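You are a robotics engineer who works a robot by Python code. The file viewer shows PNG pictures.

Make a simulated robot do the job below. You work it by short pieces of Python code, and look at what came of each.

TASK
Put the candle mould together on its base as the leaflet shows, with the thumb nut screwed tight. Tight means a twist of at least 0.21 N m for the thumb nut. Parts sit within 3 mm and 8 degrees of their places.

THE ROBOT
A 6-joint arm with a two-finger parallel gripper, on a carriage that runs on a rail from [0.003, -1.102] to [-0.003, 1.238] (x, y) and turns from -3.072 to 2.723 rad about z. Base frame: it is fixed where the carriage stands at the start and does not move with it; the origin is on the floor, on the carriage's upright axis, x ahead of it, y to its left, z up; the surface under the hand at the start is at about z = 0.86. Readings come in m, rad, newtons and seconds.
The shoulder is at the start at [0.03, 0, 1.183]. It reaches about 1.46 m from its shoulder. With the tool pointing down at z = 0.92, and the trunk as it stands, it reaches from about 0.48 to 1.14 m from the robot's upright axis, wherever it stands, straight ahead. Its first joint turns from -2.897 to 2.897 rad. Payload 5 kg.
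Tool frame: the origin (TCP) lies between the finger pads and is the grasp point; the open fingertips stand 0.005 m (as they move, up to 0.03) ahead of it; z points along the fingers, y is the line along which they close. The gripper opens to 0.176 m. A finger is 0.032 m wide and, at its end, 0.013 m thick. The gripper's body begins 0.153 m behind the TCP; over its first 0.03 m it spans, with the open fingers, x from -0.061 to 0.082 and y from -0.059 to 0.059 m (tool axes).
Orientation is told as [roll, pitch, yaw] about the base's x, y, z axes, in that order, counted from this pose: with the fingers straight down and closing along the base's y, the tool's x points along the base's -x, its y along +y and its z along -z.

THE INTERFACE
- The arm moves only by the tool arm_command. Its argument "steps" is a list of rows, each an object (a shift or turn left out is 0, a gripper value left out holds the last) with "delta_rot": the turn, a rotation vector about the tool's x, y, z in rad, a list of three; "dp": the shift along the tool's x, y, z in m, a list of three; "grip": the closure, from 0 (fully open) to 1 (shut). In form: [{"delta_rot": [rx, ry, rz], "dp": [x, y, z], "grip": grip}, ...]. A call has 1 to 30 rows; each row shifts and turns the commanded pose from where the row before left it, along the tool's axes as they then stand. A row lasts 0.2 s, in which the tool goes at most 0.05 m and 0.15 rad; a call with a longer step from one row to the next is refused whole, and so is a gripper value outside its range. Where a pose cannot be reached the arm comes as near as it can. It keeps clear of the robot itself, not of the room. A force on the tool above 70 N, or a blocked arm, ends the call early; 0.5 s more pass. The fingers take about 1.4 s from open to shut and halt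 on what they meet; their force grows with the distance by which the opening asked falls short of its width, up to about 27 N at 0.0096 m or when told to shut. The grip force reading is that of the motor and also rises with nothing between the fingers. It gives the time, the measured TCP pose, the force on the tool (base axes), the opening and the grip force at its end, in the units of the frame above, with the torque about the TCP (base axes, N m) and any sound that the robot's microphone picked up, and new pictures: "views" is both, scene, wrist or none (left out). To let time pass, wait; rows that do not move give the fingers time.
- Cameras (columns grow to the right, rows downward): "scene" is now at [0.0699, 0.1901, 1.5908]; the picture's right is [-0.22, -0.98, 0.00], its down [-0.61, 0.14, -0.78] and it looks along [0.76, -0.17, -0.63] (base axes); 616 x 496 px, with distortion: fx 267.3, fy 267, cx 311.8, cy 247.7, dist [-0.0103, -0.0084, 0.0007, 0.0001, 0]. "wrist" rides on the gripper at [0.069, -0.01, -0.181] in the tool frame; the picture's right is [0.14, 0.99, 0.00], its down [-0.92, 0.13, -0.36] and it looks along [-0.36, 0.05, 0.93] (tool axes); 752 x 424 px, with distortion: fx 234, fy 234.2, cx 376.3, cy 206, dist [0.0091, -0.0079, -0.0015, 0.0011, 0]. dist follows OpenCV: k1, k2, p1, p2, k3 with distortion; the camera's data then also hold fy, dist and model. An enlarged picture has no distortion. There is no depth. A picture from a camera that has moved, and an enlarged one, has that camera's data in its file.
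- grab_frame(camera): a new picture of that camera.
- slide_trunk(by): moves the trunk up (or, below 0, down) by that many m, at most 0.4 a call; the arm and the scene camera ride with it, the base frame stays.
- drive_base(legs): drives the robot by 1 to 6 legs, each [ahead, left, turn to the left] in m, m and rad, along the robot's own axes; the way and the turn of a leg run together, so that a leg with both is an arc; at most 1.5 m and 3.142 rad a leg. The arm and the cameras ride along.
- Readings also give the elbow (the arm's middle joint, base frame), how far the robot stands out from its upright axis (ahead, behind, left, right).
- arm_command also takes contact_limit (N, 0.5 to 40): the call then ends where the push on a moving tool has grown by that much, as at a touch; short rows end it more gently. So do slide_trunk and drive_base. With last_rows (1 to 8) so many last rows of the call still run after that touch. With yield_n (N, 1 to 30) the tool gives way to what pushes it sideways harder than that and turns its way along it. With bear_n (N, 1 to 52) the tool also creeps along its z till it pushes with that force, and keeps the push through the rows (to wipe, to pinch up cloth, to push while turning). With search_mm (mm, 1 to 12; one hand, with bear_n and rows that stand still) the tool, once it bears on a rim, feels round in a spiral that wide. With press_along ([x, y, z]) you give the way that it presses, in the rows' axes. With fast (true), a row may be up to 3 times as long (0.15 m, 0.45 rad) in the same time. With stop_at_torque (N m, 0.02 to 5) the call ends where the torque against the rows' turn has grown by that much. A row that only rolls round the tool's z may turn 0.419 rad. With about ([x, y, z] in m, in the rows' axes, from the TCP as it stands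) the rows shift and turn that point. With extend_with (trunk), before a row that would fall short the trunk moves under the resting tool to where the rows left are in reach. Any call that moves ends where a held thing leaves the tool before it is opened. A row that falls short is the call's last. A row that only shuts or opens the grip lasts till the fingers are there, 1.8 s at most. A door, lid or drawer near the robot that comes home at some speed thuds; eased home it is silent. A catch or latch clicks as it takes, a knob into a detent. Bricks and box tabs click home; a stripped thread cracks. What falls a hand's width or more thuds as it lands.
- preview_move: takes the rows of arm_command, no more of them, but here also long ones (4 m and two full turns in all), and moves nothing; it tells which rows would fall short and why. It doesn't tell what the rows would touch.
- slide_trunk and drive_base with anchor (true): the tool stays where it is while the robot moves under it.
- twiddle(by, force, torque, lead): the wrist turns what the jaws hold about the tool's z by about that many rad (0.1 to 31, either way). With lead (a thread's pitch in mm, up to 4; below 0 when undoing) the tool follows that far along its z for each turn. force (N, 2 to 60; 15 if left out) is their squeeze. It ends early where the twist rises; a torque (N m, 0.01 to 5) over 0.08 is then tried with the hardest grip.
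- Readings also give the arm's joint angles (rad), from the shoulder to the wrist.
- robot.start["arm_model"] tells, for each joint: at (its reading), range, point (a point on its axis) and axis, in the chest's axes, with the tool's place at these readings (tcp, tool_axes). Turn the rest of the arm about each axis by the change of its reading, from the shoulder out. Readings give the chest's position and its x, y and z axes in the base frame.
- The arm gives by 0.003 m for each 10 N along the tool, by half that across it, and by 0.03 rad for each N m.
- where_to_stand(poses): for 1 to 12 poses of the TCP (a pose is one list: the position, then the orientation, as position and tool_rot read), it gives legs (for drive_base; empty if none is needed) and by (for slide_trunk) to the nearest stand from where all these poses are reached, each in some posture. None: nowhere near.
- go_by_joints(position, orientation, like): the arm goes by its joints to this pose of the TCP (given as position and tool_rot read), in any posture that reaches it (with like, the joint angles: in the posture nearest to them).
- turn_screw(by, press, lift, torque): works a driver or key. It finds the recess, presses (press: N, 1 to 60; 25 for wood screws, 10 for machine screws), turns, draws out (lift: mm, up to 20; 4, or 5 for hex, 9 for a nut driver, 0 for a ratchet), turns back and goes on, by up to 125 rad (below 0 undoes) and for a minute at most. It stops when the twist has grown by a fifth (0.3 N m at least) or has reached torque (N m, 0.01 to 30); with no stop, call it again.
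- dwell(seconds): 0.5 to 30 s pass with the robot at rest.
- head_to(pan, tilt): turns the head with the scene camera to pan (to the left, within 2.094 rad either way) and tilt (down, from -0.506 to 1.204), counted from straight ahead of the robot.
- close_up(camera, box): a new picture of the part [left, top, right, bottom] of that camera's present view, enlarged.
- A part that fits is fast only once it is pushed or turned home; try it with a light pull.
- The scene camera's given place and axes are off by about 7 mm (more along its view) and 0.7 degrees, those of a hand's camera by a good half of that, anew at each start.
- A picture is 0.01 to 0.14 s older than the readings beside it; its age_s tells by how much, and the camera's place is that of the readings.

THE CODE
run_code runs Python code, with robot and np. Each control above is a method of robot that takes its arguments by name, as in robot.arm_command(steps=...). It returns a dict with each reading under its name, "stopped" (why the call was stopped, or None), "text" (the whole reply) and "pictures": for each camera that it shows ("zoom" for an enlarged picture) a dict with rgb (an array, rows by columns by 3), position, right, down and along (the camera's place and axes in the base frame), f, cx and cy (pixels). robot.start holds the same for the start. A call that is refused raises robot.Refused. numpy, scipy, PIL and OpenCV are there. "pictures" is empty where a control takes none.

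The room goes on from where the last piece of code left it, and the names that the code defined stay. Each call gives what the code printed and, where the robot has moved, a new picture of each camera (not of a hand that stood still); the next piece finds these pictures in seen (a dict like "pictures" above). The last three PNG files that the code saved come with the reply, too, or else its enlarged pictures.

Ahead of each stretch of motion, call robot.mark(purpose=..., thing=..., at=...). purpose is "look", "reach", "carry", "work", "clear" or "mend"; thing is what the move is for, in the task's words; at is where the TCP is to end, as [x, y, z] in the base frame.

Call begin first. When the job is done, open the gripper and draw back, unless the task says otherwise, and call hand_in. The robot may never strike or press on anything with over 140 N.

Request:
begin()

```text
The code runs in /workdir/runs/start0.
t: 0.0
position: [0.8159, -0.303, 1.2253]
tool_rot: [0.0, 0.002, 0.001]
contact_force: [-1.0, 0.4, 0.6]
wrist_torque: [0.02, 0.0, -0.01]
width: 0.1758
grip_force: 0.0
joint angles: [0.368, 0.579, 0.0, 1.396, 0.0, 1.166, -0.368]
elbow: [0.399, -0.1404, 1.7028]
trunk travel left (down, up): [-0.15, 0.2]
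robot x, y, heading: [-0.0008, 0.0022, -0.0]
stands out: [0.879, 0.247, 1.468, 1.333]
chest position: [0.0002, 0.0011, 1.1841]
chest axes: [[1.0, 0.0, 0.0], [0.0, 1.0, 0.0], [0.0, 0.0, 1.0]]
head pan, tilt: [-0.218, 0.679]
at 0 s; pictures: scene, wrist
```

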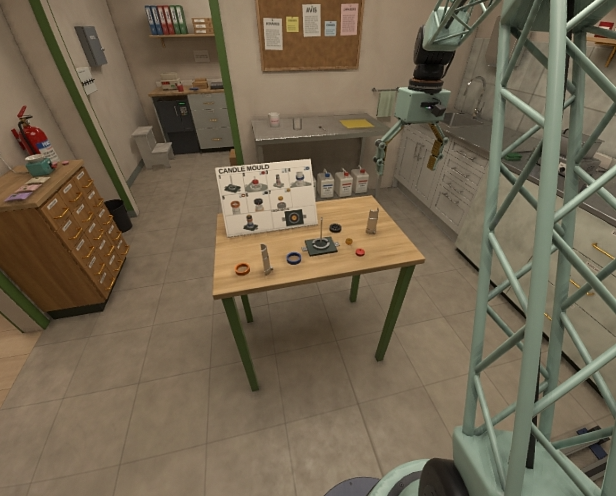

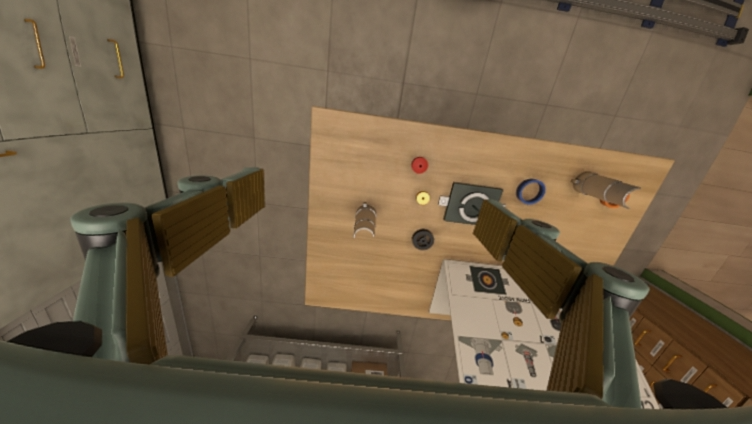

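```python
from PIL import Image
import json
print({k:(v if k!='pictures' else None) for k,v in robot.start.items()})
def zoom(cam,box,name):
    r=robot.close_up(camera=cam,box=box)
    p=r['pictures']['zoom']
    Image.fromarray(p['rgb']).save(name)
    return p
p1=zoom('scene',[210,155,325,245],'leaf.png')
p2=zoom('scene',[225,200,390,290],'parts.png')
print({k:v for k,v in p1.items() if k!='rgb'}, p1['rgb'].shape)
```

```text
{'stopped': None, 'text': 't: 0.0\nposition: [0.8159, -0.303, 1.2253]\ntool_rot: [0.0, 0.002, 0.001]\ncontact_force: [-1.0, 0.4, 0.6]\nwrist_torque: [0.02, 0.0, -0.01]\nwidth: 0.1758\ngrip_force: 0.0\njoint angles: [0.368, 0.579, 0.0, 1.396, 0.0, 1.166, -0.368]\nelbow: [0.399, -0.1404, 1.7028]\ntrunk travel left (down, up): [-0.15, 0.2]\nrobot x, y, heading: [-0.0008, 0.0022, -0.0]\nstands out: [0.879, 0.247, 1.468, 1.333]\nchest position: [0.0002, 0.0011, 1.1841]\nchest axes: [[1.0, 0.0, 0.0], [0.0, 1.0, 0.0], [0.0, 0.0, 1.0]]\nhead pan, tilt: [-0.218, 0.679]', 't': 0.0, 'position': [0.8159, -0.303, 1.2253], 'tool_rot': [0.0, 0.002, 0.001], 'contact_force': [-1.0, 0.4, 0.6], 'wrist_torque': [0.02, 0.0, -0.01], 'width': 0.1758, 'grip_force': 0.0, 'joint angles': [0.368, 0.579, 0.0, 1.396, 0.0, 1.166, -0.368], 'elbow': [0.399, -0.1404, 1.7028], 'trunk travel left (down, up)': [-0.15, 0.2], 'robot x, y, heading': [-0.0008, 0.0022, -0.0], 'stands out': [0.879, 0.247, 1.468, 1.333], 'chest position': [0.0002, 0.0011, 1.1841], 'chest axes': [[1.0, 0.0, 0.0], [0.0, 1.0, 0.0], [0.0, 0.0, 1.0]], 'head pan, tilt': [-0.218, 0.679], 'pictures': None, 'arm_model': {'at': [0.36879, 0.5791, 0.0, 1.39626, -0.00017, 1.16605, -0.36879], 'range': [[-2.86234, 2.86234], [-1.46608, 2.05949], [0.0, 0.0], [0.03491, 2.56563], [-2.86234, 2.86234], [-2.00713, 2.00713], [-3.00197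, 3.00197]], 'point': [[0.03, 0.0, -0.178], [0.03, 0.0, 0.0], [0.1295, -0.0385, 0.1631], [0.3968, -0.1417, 0.519], [0.5424, -0.198, 0.5011], [0.8166, -0.304, 0.3752], [0.8166, -0.304, 0.3052]], 'axis': [[0.0, 0.0, -1.0], [0.3605, 0.9328, 0.0], [0.0, 0.0, 0.0], [0.3605, 0.9328, 0.0], [0.8574, -0.3314, -0.3937], [0.3604, 0.9328, -0.0001], [0.0, -0.0001, -1.0]], 'slides': [False, False, False, False, False, False, False], 'tcp': [0.8166, -0.3041, 0.0422], 'tool_axes': [[-1.0, 0.0, 0.0], [0.0, 1.0, -0.0001], [0.0, -0.0001, -1.0]]}}
{'position': array([0.0699, 0.1901, 1.5908]), 'right': array([-0.216 , -0.9764,  0.    ]), 'down': array([-0.6134,  0.1357, -0.778 ]), 'along': array([ 0.7597, -0.1681, -0.6282]), 'f': 1425.4, 'cx': 545.2, 'cy': 505.9, 'age_s': 0.04} (500, 616, 3)
at 0 s; pictures: leaf.png, parts.png
```

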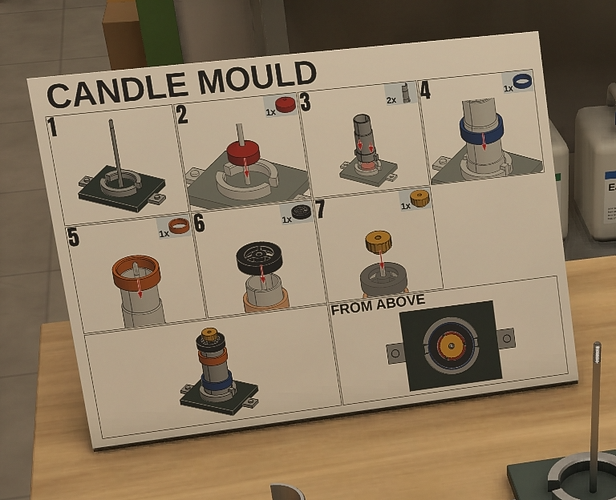

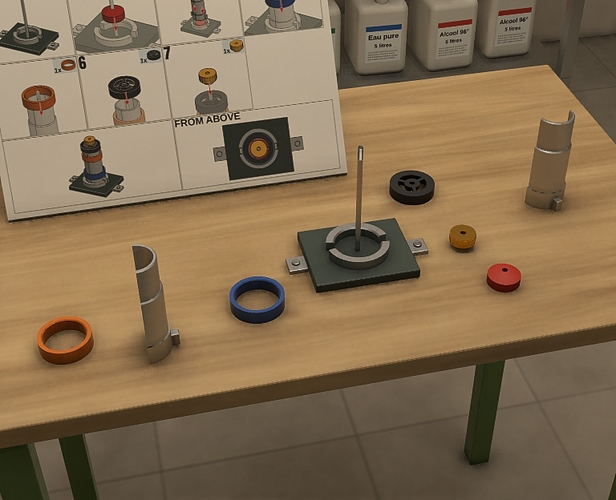

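```python
def zoom(cam,box,name,up=1.6):
    r=robot.close_up(camera=cam,box=box)
    p=r['pictures']['zoom']
    im=Image.fromarray(p['rgb'])
    if up!=1: im=im.resize((int(im.width*up),int(im.height*up)),Image.LANCZOS)
    im.save(name)
    return p
a=zoom('scene',[215,165,270,205],'l1.png')
a=zoom('scene',[262,160,317,200],'l2.png')
a=zoom('scene',[222,190,300,236],'l3.png')
```

```text
at 0 s; pictures: l1.png, l2.png, l3.png
```

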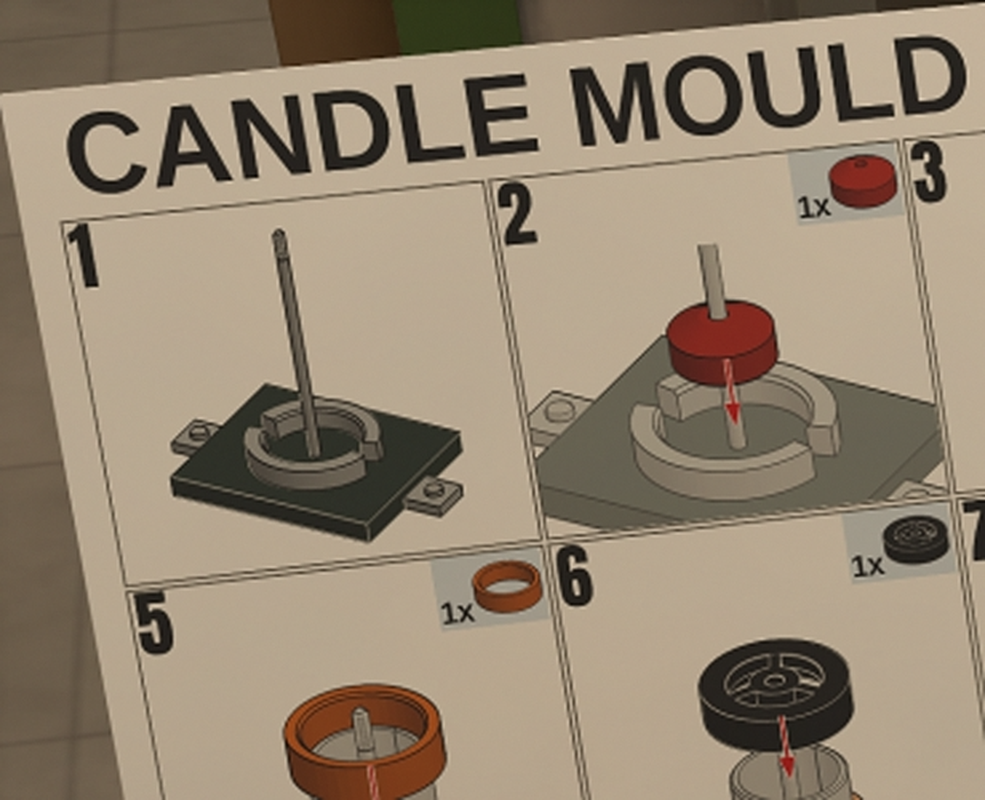

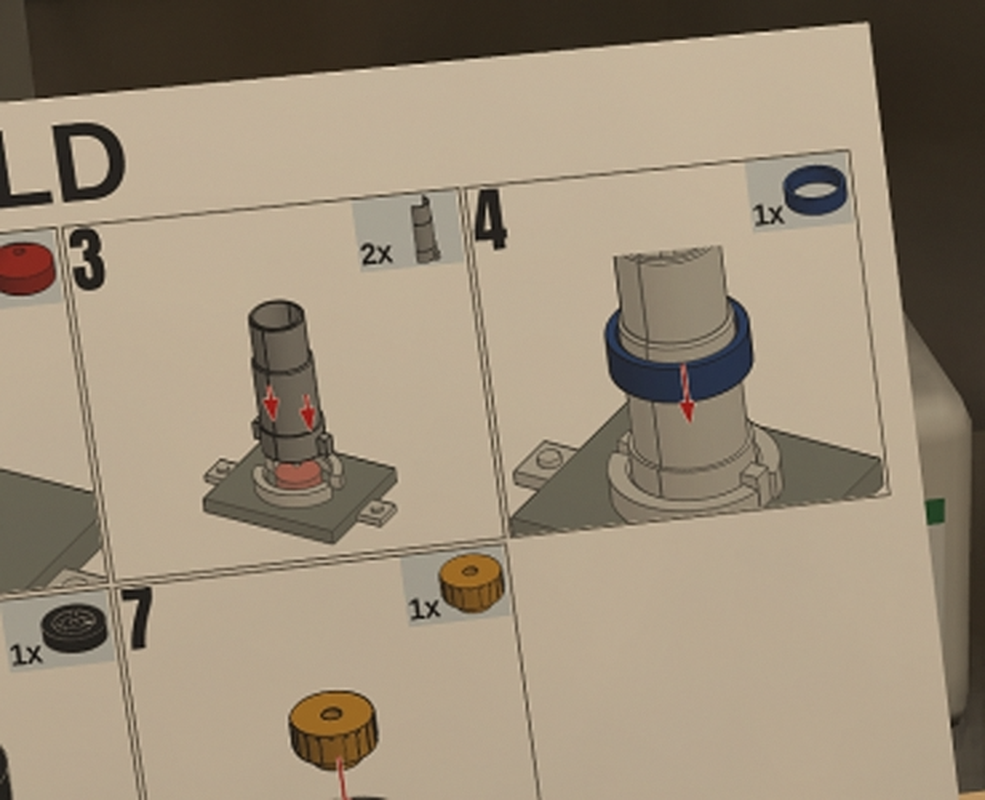

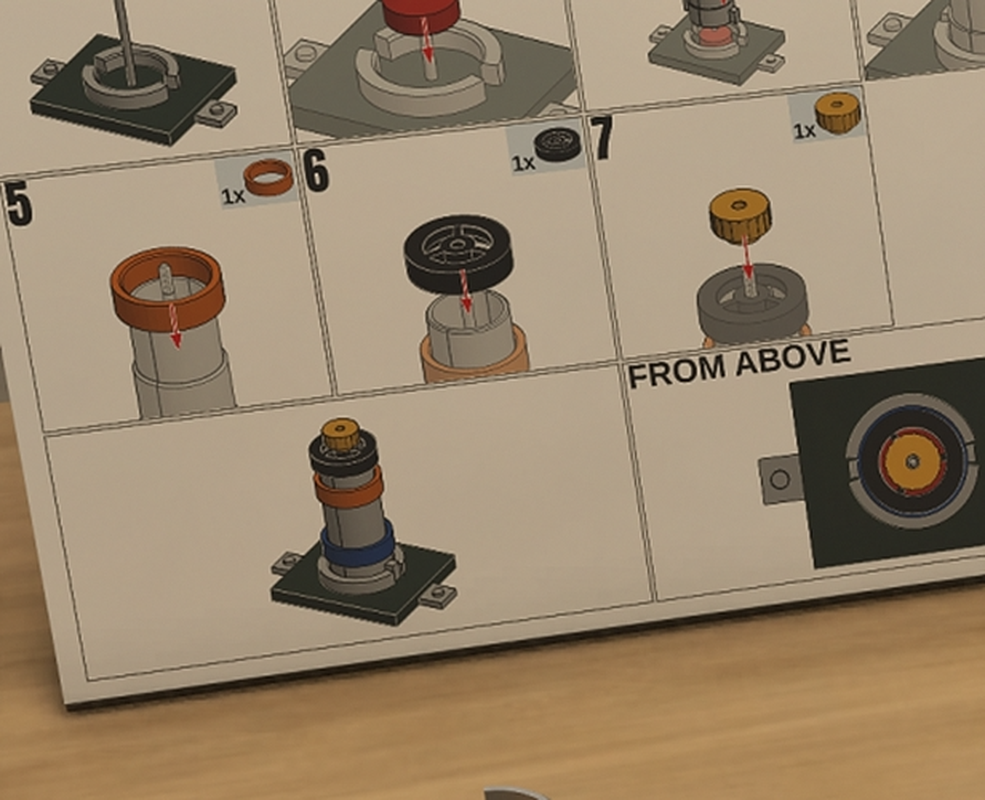

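```python
S1=zoom('scene',[298,212,368,266],'s1.png')
S2=zoom('scene',[230,235,305,285],'s2.png')
S3=zoom('scene',[325,202,390,260],'s3.png')
```

```text
at 0 s; pictures: s1.png, s2.png, s3.png
```

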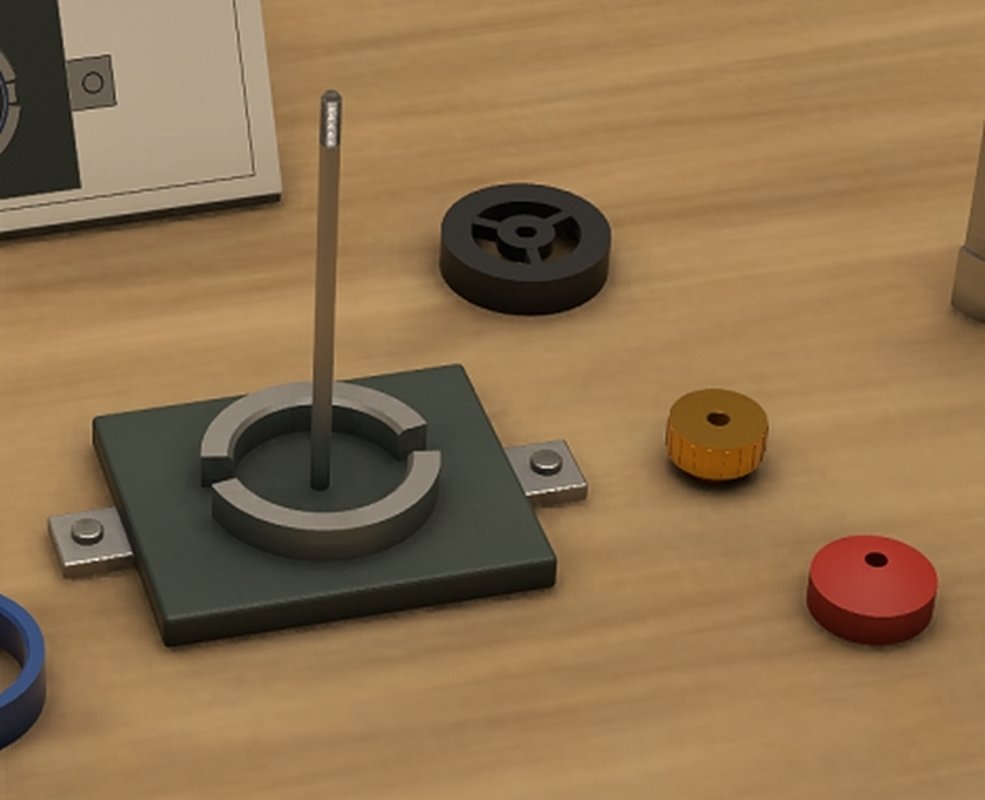

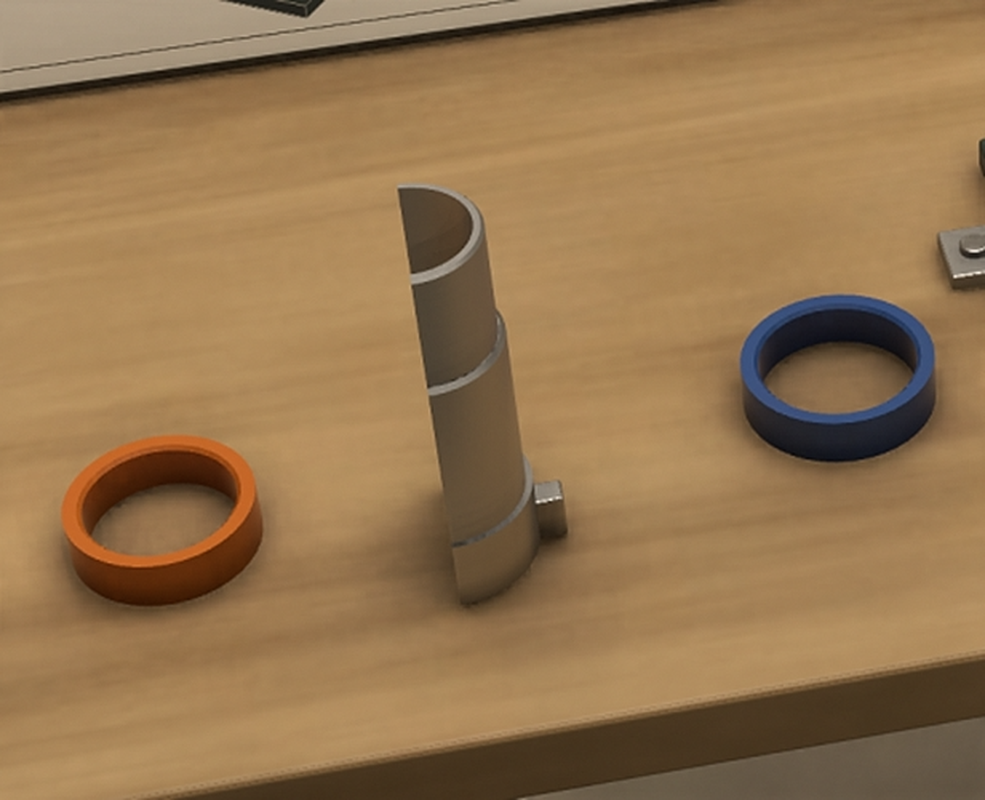

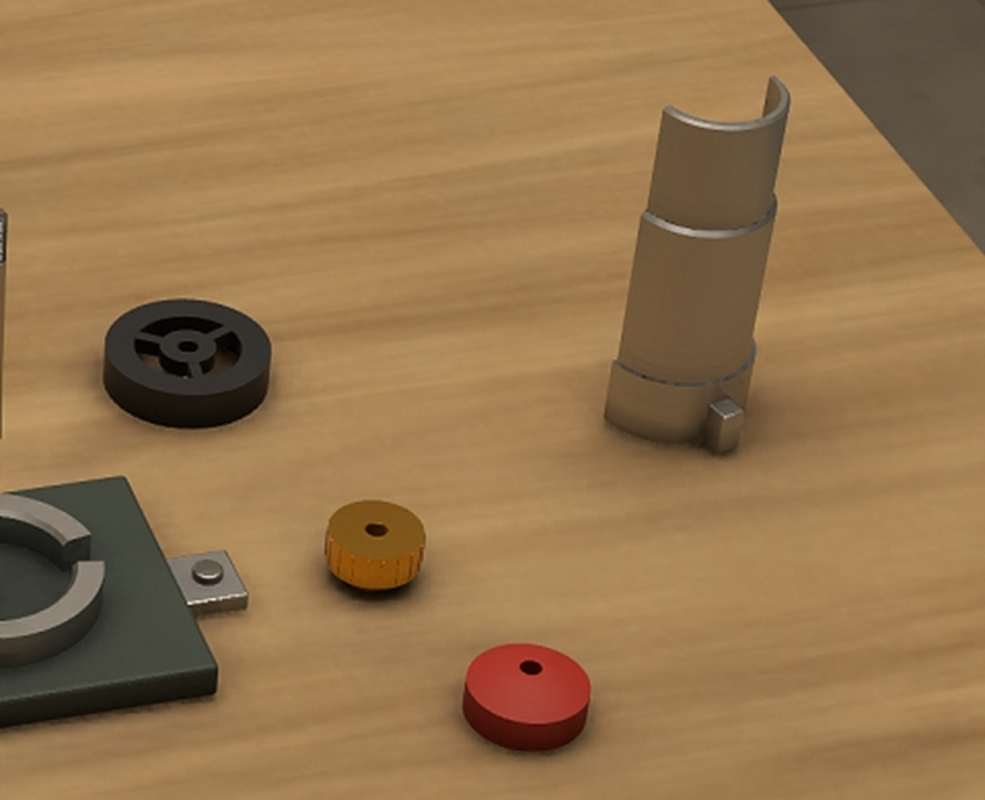

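```python
W1=zoom('wrist',[345,150,505,260],'w1.png')
W2=zoom('wrist',[500,155,660,245],'w2.png')
W3=zoom('wrist',[425,165,525,235],'w3.png')
for p in (S1,S2,S3,W1,W2,W3): print({k:v for k,v in p.items() if k!='rgb'}, p['rgb'].shape)
```

```text
{'position': array([0.0699, 0.1901, 1.5908]), 'right': array([-0.216 , -0.9764,  0.    ]), 'down': array([-0.6134,  0.1357, -0.778 ]), 'along': array([ 0.7597, -0.1681, -0.6282]), 'f': 2349.5, 'cx': 121.2, 'cy': 327.0, 'age_s': 0.04} (500, 616, 3)
{'position': array([0.0699, 0.1901, 1.5908]), 'right': array([-0.216 , -0.9764,  0.    ]), 'down': array([-0.6134,  0.1357, -0.778 ]), 'along': array([ 0.7597, -0.1681, -0.6282]), 'f': 2192.4, 'cx': 671.8, 'cy': 149.1, 'age_s': 0.04} (500, 616, 3)
{'position': array([0.0699, 0.1901, 1.5908]), 'right': array([-0.216 , -0.9764,  0.    ]), 'down': array([-0.6134,  0.1357, -0.778 ]), 'along': array([ 0.7597, -0.1681, -0.6282]), 'f': 2300.1, 'cx': -85.8, 'cy': 394.8, 'age_s': 0.04} (500, 616, 3)
{'position': array([ 0.7482, -0.3134,  1.4065]), 'right': array([-1.380e-01,  9.904e-01, -1.000e-04]), 'down': array([0.9232, 0.1286, 0.3621]), 'along': array([ 0.3586,  0.0499, -0.9321]), 'f': 895.7, 'cx': 190.3, 'cy': 213.9, 'age_s': 0.028} (421, 752, 3)
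{'position': array([ 0.7482, -0.3134,  1.4065]), 'right': array([-1.380e-01,  9.904e-01, -1.000e-04]), 'down': array([0.9232, 0.1286, 0.3621]), 'along': array([ 0.3586,  0.0499, -0.9321]), 'f': 1090.1, 'cx': -572.2, 'cy': 236.0, 'age_s': 0.028} (421, 752, 3)
{'position': array([ 0.7482, -0.3134,  1.4065]), 'right': array([-1.380e-01,  9.904e-01, -1.000e-04]), 'down': array([0.9232, 0.1286, 0.3621]), 'along': array([ 0.3586,  0.0499, -0.9321]), 'f': 1407.0, 'cx': -215.7, 'cy': 245.7, 'age_s': 0.028} (421, 752, 3)
at 0 s; pictures: w1.png, w2.png, w3.png
```

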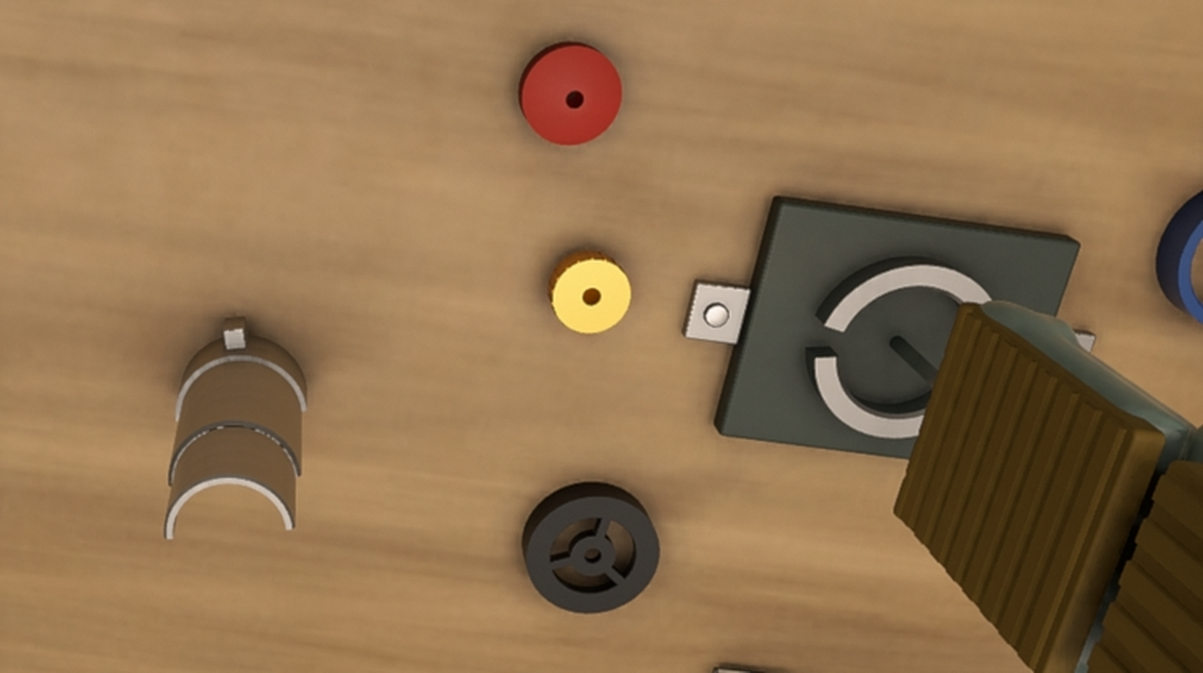

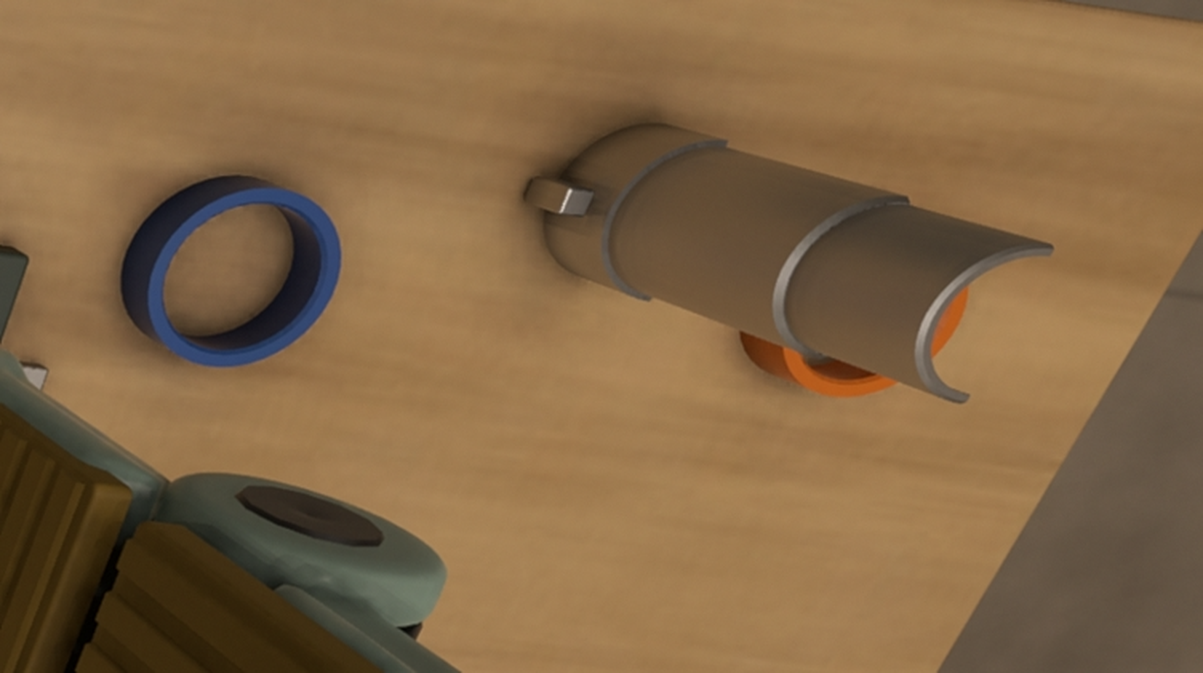

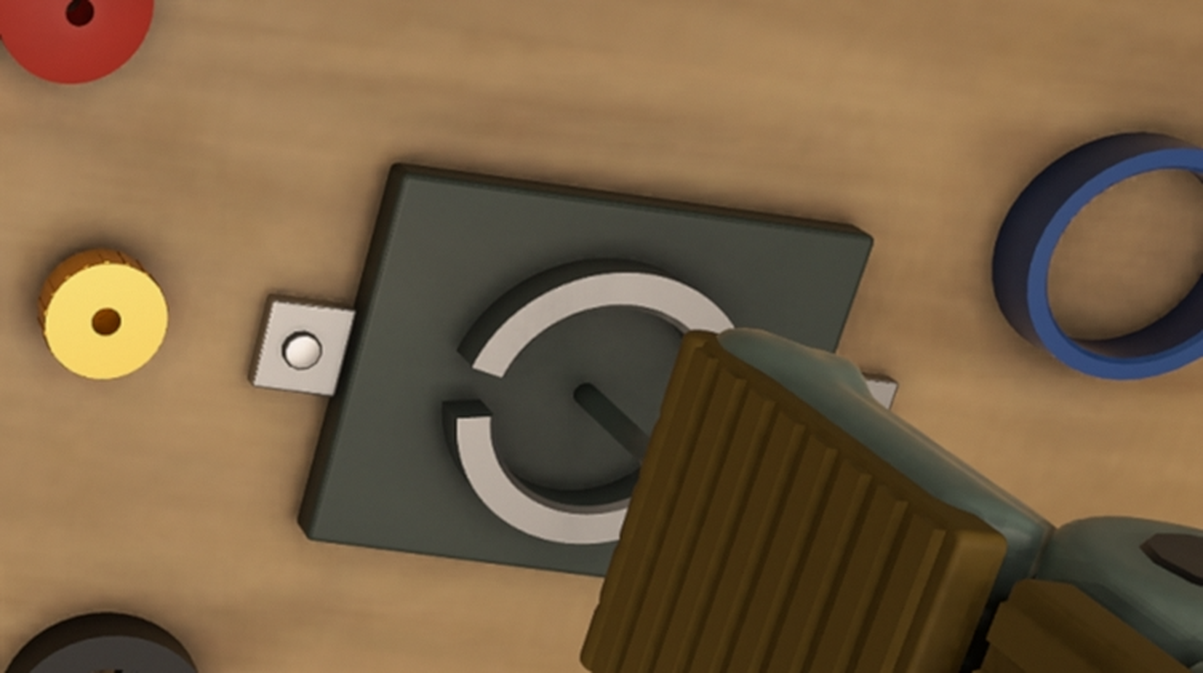

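```python
def ray(p,u,v,up=1.6):
    u=(u+0.5)/up-0.5; v=(v+0.5)/up-0.5
    d=np.array(p['along'])+np.array(p['right'])*(u-p['cx'])/p['f']+np.array(p['down'])*(v-p['cy'])/p['f']
    return np.array(p['position']),d/np.linalg.norm(d)
def tri(*rs):
    A=np.zeros((3,3));b=np.zeros(3)
    for o,d in rs:
        M=np.eye(3)-np.outer(d,d);A+=M;b+=M@o
    x=np.linalg.solve(A,b)
    return x,[round(float(np.linalg.norm(np.cross(x-o,d)))*1000,1) for o,d in rs]
def onz(r,z):
    o,d=r; return o+d*(z-o[2])/d[2]
def proj(p,X,up=1.6):
    X=np.atleast_2d(X)-p['position']
    z=X@p['along']
    u=X@p['right']/z*p['f']+p['cx']; v=X@p['down']/z*p['f']+p['cy']
    return np.c_[(u+.5)*up-.5,(v+.5)*up-.5]
np.set_printoptions(precision=4,suppress=True)
pts={'red hole':((S1,876,559),(W1,574,99)),
'nut hole':((S1,718,418),(W1,592,296)),
'cap hole':((S1,526,232),(W1,592,554)),
'rod base':((S1,320,484),(W3,585,393)),
'screwR':((S1,546,459),(W3,302,350)),
'corner nearR':((S1,555,560),(W3,402,170)),
'corner nearL':((S1,166,622),(W3,872,238)),
'corner farR':((S1,460,365),(W3,309,538)),
'shellA tipL':((S3,667,108),(W1,292,528)),
'shellA tipR':((S3,773,77),(W1,168,537)),
'shellA key':((S3,727,409),(W1,235,338)),
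'shellB tip far':((S2,399,187),(W2,966,399)),
'shellB tip near':((S2,412,281),(W2,1052,249)),
'shellB key':((S2,549,491),(W2,577,201)),
'blue':((S2,838,359),(W2,244,277)),
}
for k,v in pts.items():
    print(k,*tri(*[ray(*a) for a in v]))
```

```text
red hole [ 0.8459 -0.1942  0.8924] [10.4, 10.4]
nut hole [ 0.9205 -0.1711  0.8908] [11.0, 11.0]
cap hole [ 1.0365 -0.1447  0.8834] [12.0, 12.0]
rod base [ 0.9255 -0.046   0.8818] [10.2, 10.2]
screwR [ 0.9251 -0.1181  0.8798] [10.9, 10.9]
corner nearR [ 0.8755 -0.1061  0.8821] [10.9, 10.9]
corner nearL [0.8761 0.0129 0.8795] [9.5, 9.5]
corner farR [ 0.9752 -0.1044  0.8808] [10.8, 10.8]
shellA tipL [ 0.9813 -0.278   0.9926] [11.4, 11.4]
shellA tipR [ 0.9893 -0.3174  0.9945] [11.9, 11.9]
shellA key [ 0.9555 -0.3039  0.8931] [11.5, 11.5]
shellB tip far [0.8536 0.2041 0.9861] [7.6, 7.6]
shellB tip near [0.8119 0.2035 0.9863] [7.3, 7.3]
shellB key [0.8329 0.1731 0.8836] [8.4, 8.4]
blue [0.8717 0.0802 0.8839] [9.3, 9.3]
at 0 s; pictures: none, as the robot has not moved
```

```python
from scipy.spatial.transform import Rotation as Rot
from scipy.optimize import least_squares
def camR(p): 
    M=np.c_[p['right'],p['down'],p['along']]
    U,_,Vt=np.linalg.svd(M); return U@Vt
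def corr(p,e):
    q=dict(p); R=camR(p); R2=R@Rot.from_rotvec(e[3:]).as_matrix()
    q['position']=np.array(p['position'])+R@e[:3]; q['right'],q['down'],q['along']=R2.T
    return q
keys=list(pts)
X0=np.array([tri(*[ray(*a) for a in pts[k]])[0] for k in keys])
def res(x):
    es,ew=x[:6],x[6:12]; X=x[12:].reshape(-1,3); r=[]
    for k,Xk in zip(keys,X):
        (ps,us,vs),(pw,uw,vw)=pts[k]
        r+=list((proj(corr(ps,es),Xk)[0]-[us,vs])/2); r+=list((proj(corr(pw,ew),Xk)[0]-[uw,vw])/2)
    r+=list(es[:3]/0.005)+list(es[3:]/0.008)+list(ew[:3]/0.003)+list(ew[3:]/0.005)
    g=lambda k:X[keys.index(k)]
    r+=[(g('corner nearR')[2]-g('corner nearL')[2])/.0005,(g('corner nearR')[2]-g('corner farR')[2])/.0005,(g('shellA tipL')[2]-g('shellB tip far')[2])/.0005,(g('shellA key')[2]-g('shellB key')[2])/.0005,(g('corner nearR')[2]-0.872)/.005]
    return np.array(r)
s=least_squares(res,np.r_[np.zeros(12),X0.ravel()])
print(s.x[:12],s.cost)
for k,X in zip(keys,s.x[12:].reshape(-1,3)): print(k,X)
es,ew=s.x[:6],s.x[6:12]
for uv in [(93,449),(578,381)]: print('leaflet foot',onz(ray(corr(p1,es),*uv,up=1),0.86))
print(robot.grab_frame(camera='wrist')['pictures']['wrist'].keys())
```

```text
[ 0.003   0.0006 -0.0025 -0.0108  0.0095  0.0079  0.0007  0.0007  0.0014
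 -0.0029 -0.0003 -0.0019] 4.9055327057376115
red hole [ 0.8434 -0.1997  0.8815]
nut hole [ 0.9178 -0.1769  0.8816]
cap hole [ 1.0324 -0.1509  0.8768]
rod base [ 0.9218 -0.0515  0.8756]
screwR [ 0.9219 -0.1237  0.8718]
corner nearR [ 0.8724 -0.1113  0.8738]
corner nearL [0.8726 0.0076 0.8737]
corner farR [ 0.9716 -0.1102  0.8739]
shellA tipL [ 0.9793 -0.285   0.9831]
shellA tipR [ 0.9887 -0.3253  0.9833]
shellA key [ 0.9554 -0.3118  0.879 ]
shellB tip far [0.8502 0.1971 0.9831]
shellB tip near [0.8089 0.1972 0.9829]
shellB key [0.8299 0.1677 0.879 ]
blue [0.8682 0.0747 0.8789]
leaflet foot [1.0916 0.3414 0.86  ]
leaflet foot [ 1.096  -0.0837  0.86  ]
dict_keys(['position', 'right', 'down', 'along', 'f', 'cx', 'cy', 'fy', 'dist', 'model', 'age_s', 'rgb'])
at 0 s; pictures: none, as the robot has not moved
```

```python
R0=np.diag([-1.,1,-1])
def Rtool(yaw=0,pitch=0,roll=0): return Rot.from_euler('xyz',[roll,pitch,yaw]).as_matrix()@R0
wp0=robot.start['pictures']['wrist']
R_tc=R0.T@camR(wp0); t_tc=np.array([0.069,-0.01,-0.181])
def toolpose(p):
    R=camR(p)@R_tc.T
    return np.array(p['position'])-R@t_tc,R
def eul(R): return Rot.from_matrix(R@R0.T).as_euler('xyz')
cmd={'p':toolpose(wp0)[0].copy(),'R':R0.copy(),'g':0.0}
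LOG=[]
def now():
    p=robot.grab_frame(camera='wrist')['pictures']['wrist']; return toolpose(p)
def show(r,full=False):
    P,R=now(); LOG.append((dict(r,pictures=None),P,R))
    print('t',r['t'],'stopped',r['stopped'],'| read',r['position'],r['tool_rot'],'| cam',P,eul(R),'| cmd',cmd['p'],eul(cmd['R']))
    print('   F',r['contact_force'],'T',r['wrist_torque'],'w',r['width'],'gf',r['grip_force'])
    known=('t:','position','tool_rot','contact_force','wrist_torque','width','grip_force','joint angles','elbow','trunk travel','robot x','stands out','chest ','head pan')
    for l in r['text'].split('\n'):
        if full or not l.startswith(known): print('   >',l)
def rows_for(poses,grips=None):
    p,R=cmd['p'].copy(),cmd['R'].copy(); rows=[]
    for i,(q,Q) in enumerate(poses):
        row={'dp':[float(a) for a in R.T@(q-p)],'delta_rot':[float(a) for a in Rot.from_matrix(R.T@Q).as_rotvec()]}
        if grips is not None and grips[i] is not None: row['grip']=float(grips[i])
        rows.append(row); p,R=q,Q
    return rows
def plan(wps,Rend=None,g=None,v=0.04,w=0.12,rspan=(0,1),gspan=(0,1),blend=0.03,nmin=2):
    P=[cmd['p'].copy()]+[np.array(a,float) for a in wps]
    path=[P[0]]
    for i in range(1,len(P)-1):
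        a,b,c=P[i-1],P[i],P[i+1]; la,lc=np.linalg.norm(b-a),np.linalg.norm(c-b)
        r=min(blend,la*.5,lc*.5); s0=b+(a-b)/la*r; s1=b+(c-b)/lc*r
        for t in np.linspace(0,1,12): path.append((1-t)**2*s0+2*t*(1-t)*b+t*t*s1)
    path.append(P[-1]); path=np.array(path)
    sl=np.r_[0,np.cumsum(np.linalg.norm(np.diff(path,axis=0),axis=1)+1e-9)]; L=sl[-1]
    Rs=cmd['R']; Re=Rs if Rend is None else Rend
    rv=Rot.from_matrix(Re@Rs.T).as_rotvec(); A=np.linalg.norm(rv)
    for n in range(nmin,200):
        k=np.arange(n); wt=np.minimum(1,np.minimum((k+1)/2.5,(n-k)/3.0)); u=np.cumsum(wt)/wt.sum()
        ur=np.clip((u-rspan[0])/(rspan[1]-rspan[0]),0,1)
        if np.max(np.diff(np.r_[0,u]))*L<=v and np.max(np.diff(np.r_[0,ur]))*A<=w: break
    poses=[(np.array([np.interp(a*L,sl,path[:,j]) for j in range(3)]),Rot.from_rotvec(rv*b).as_matrix()@Rs) for a,b in zip(u,ur)]
    grips=None
    if g is not None:
        ug=np.clip((u-gspan[0])/(gspan[1]-gspan[0]),0,1); grips=[cmd['g']+(g-cmd['g'])*a for a in ug]
    return poses,grips
def run(poses,grips=None,**kw):
    for i in range(0,len(poses),30):
        ps=poses[i:i+30]; gs=None if grips is None else grips[i:i+30]
        r=robot.arm_command(steps=rows_for(ps,gs),**kw)
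        if gs is not None and gs[-1] is not None: cmd['g']=gs[-1]
        if r['stopped'] or 'bear_n' in kw:
            cmd['p'],cmd['R']=now(); break
        cmd['p'],cmd['R']=ps[-1][0].copy(),ps[-1][1].copy()
    show(r); return r
def go(wps,Rend=None,g=None,kw={},**k):
    return run(*plan(wps,Rend,g,**k),**kw)
robot.mark(purpose='reach',thing='red disc',at=[0.843,-0.200,0.97])
r=go([[0.843,-0.200,1.05],[0.843,-0.200,0.97]],g=0.66,gspan=(0,0.8))
```

```text
t 2.3 stopped None | read [0.8422, -0.2006, 0.9704] [-0.004, -0.001, 0.001] | cam [ 0.8417 -0.1993  0.9704] [-0.0033  0.001  -0.0012] | cmd [ 0.843 -0.2    0.97 ] [0. 0. 0.]
   F [0.0, 0.6, 1.1] T [0.0, -0.03, 0.01] w 0.0592 gf 0.0
   > joints allow a turn about the tool's z of: [3.142, -2.618]
at 2 s; pictures: scene, wrist
```

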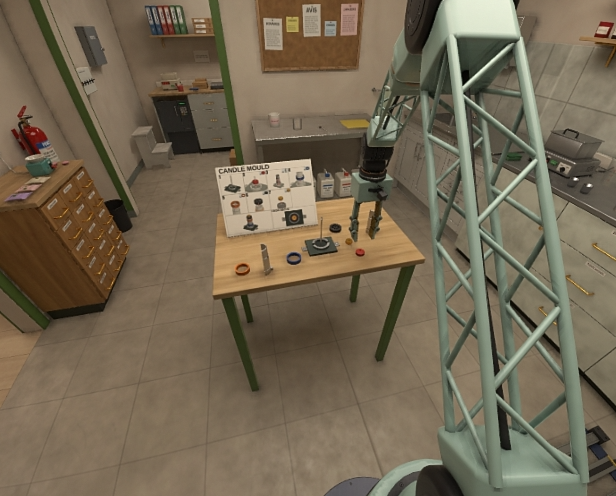

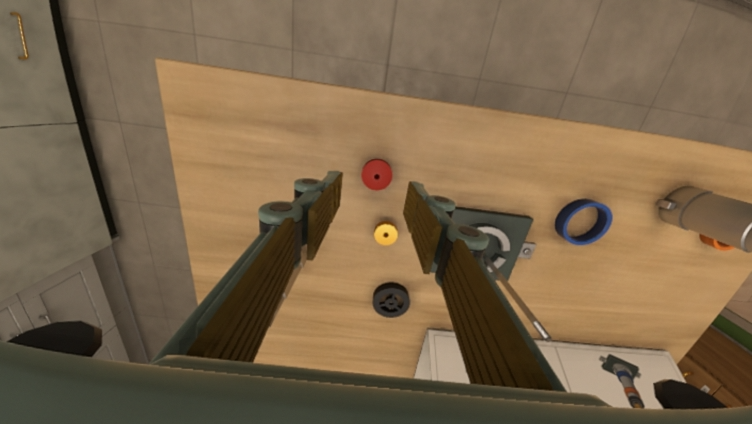

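```python
W4=zoom('wrist',[315,150,445,255],'w4.png')
W5=zoom('wrist',[445,195,625,350],'w5.png')
S4=zoom('scene',[335,200,395,262],'s4.png')
print(seen['scene']['position'],seen['scene']['along'],S4['position'],S4['along'])
```

```text
[0.0696 0.1902 1.5908] [ 0.7598 -0.1681 -0.6281] [0.0696 0.1902 1.5908] [ 0.7598 -0.1681 -0.6281]
at 2 s; pictures: w4.png, w5.png, s4.png
```

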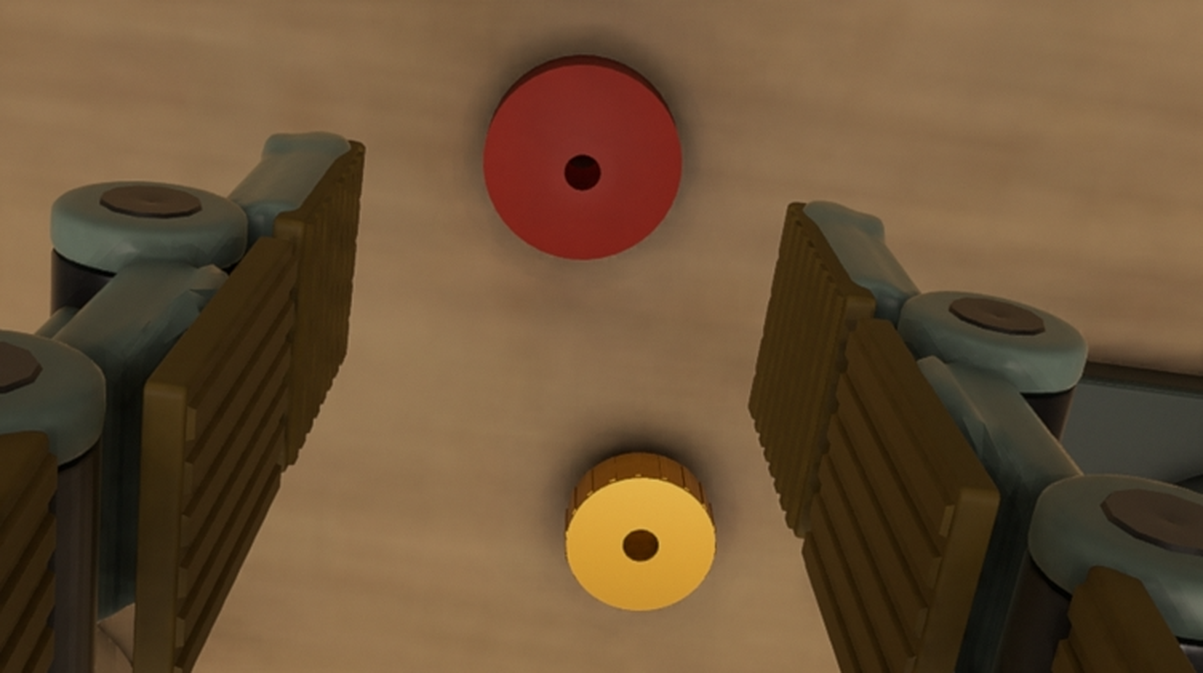

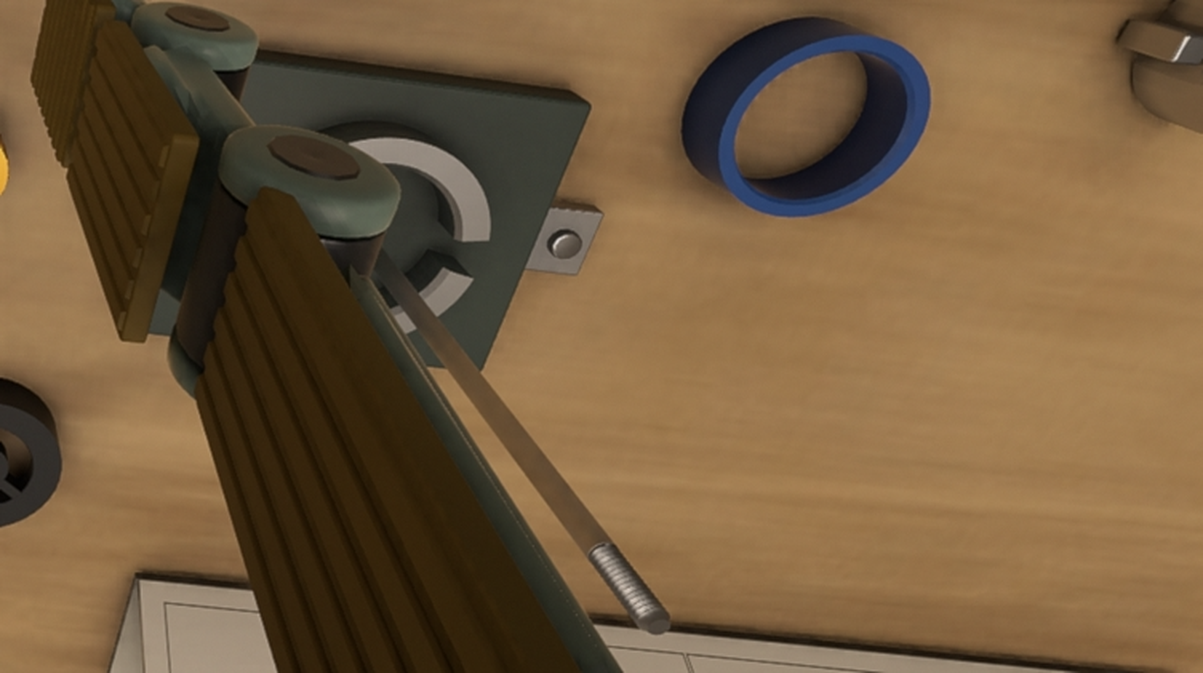

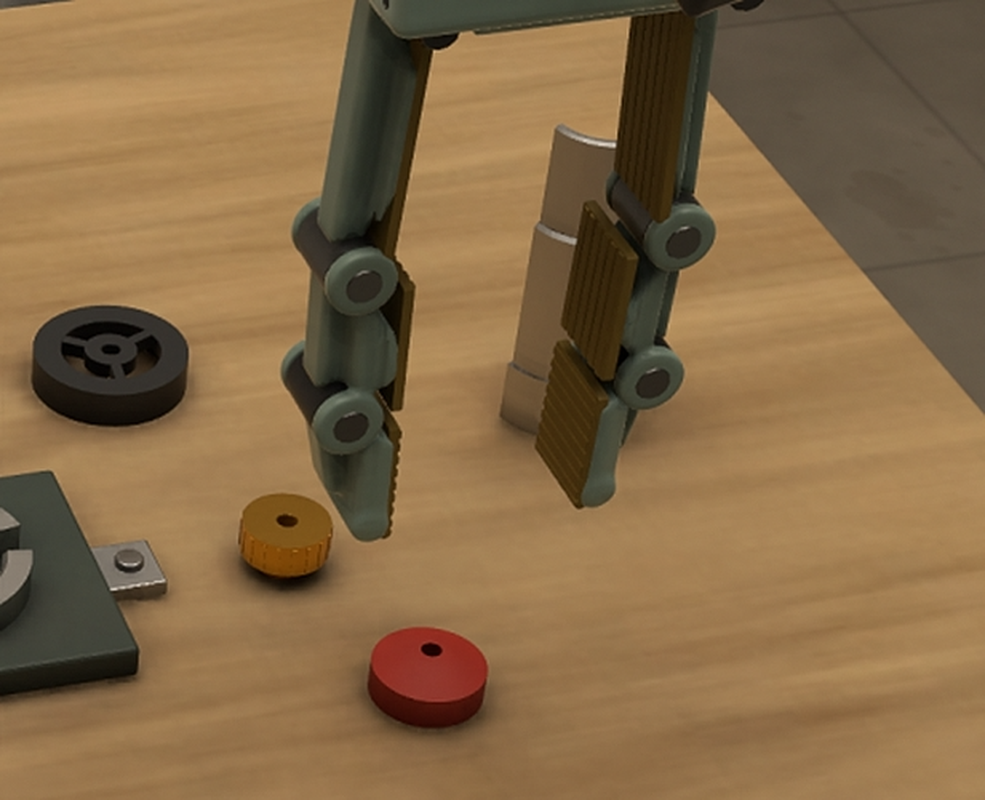

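```python
import cv2
from scipy.ndimage import map_coordinates, gaussian_filter
def blob(p,u,v,rad,up=1.6,dark=True):
    im=p['rgb'].astype(float).sum(2); x=(u+.5)/up-.5; y=(v+.5)/up-.5; R=rad/up
    yy,xx=np.mgrid[:im.shape[0],:im.shape[1]]; d=np.hypot(xx-x,yy-y)
    inn=np.median(im[d<R*0.4]); out=np.median(im[(d>R*1.3)&(d<R*1.6)])
    w=np.clip(((im-out)/(inn-out)-0.3)/0.4,0,1)*(d<R*1.4)
    return ((w*xx).sum()/w.sum()+.5)*up-.5,((w*yy).sum()/w.sum()+.5)*up-.5
OBS=[]
def add(n,p,u,v,s=1.5,up=1.6): OBS.append((n,p,u,v,s,up))
for k,v in pts.items():
    for a in v:
        if k in('red hole','nut hole'):
            b=blob(*a,10); print(k,a[1:],b); add(k,a[0],*b,0.7)
        else: add(k,*a,2.0 if k not in('blue','rod base') else 4)
for k,a in {'red hole':(W4,582,172),'nut hole':(W4,641,545)}.items():
    b=blob(*a,18); print(k,b); add(k,a[0],*b,0.7)
add('corner nearL',W5,590,104,2); add('screwL',W5,567,244,1.5); add('screwL',S1,87,528,1.5)
add('rod top',W5,658,624,2); add('rod top',S1,331,94,1.5); add('shellB key',W5,1192,48,3); add('blue',W5,825,126,5)
W6=zoom('wrist',[350,270,440,330],'w6.png')
W7=zoom('wrist',[630,170,752,270],'w7.png')
def crop(p,box,name,k=5,up=1.6):
    im=Image.fromarray(p['rgb']).resize((int(p['rgb'].shape[1]*up),int(p['rgb'].shape[0]*up)),Image.LANCZOS).crop(box)
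    im=im.resize((im.width*k,im.height*k),Image.BICUBIC); a=np.array(im)
    a=np.clip(255*(a/255.)**0.7,0,255).astype(np.uint8)
    for x in range((box[0]//20+1)*20,box[2],20):
        cv2.line(a,((x-box[0])*k+k//2,0),((x-box[0])*k+k//2,12),(0,255,255),1); cv2.putText(a,str(x),((x-box[0])*k-12,26),0,.4,(0,255,255),1)
    for y in range((box[1]//20+1)*20,box[3],20):
        cv2.line(a,(0,(y-box[1])*k+k//2),(12,(y-box[1])*k+k//2),(0,255,255),1); cv2.putText(a,str(y),(14,(y-box[1])*k+6),0,.4,(0,255,255),1)
    Image.fromarray(a).save(name)
crop(S4,(330,410,640,560),'c.png',k=4)
```

```text
red hole (876, 559) (np.float64(876.3179947909817), np.float64(559.2063376391045))
red hole (574, 99) (np.float64(574.4950534409294), np.float64(99.40293508533887))
nut hole (718, 418) (np.float64(718.1408104016108), np.float64(418.7127991009413))
nut hole (592, 296) (np.float64(591.2807113042205), np.float64(296.59279175922086))
red hole (np.float64(582.1568527918782), np.float64(172.2896573604061))
nut hole (np.float64(640.3679416890366), np.float64(545.5651042398846))
at 2 s; pictures: w6.png, w7.png, c.png
```

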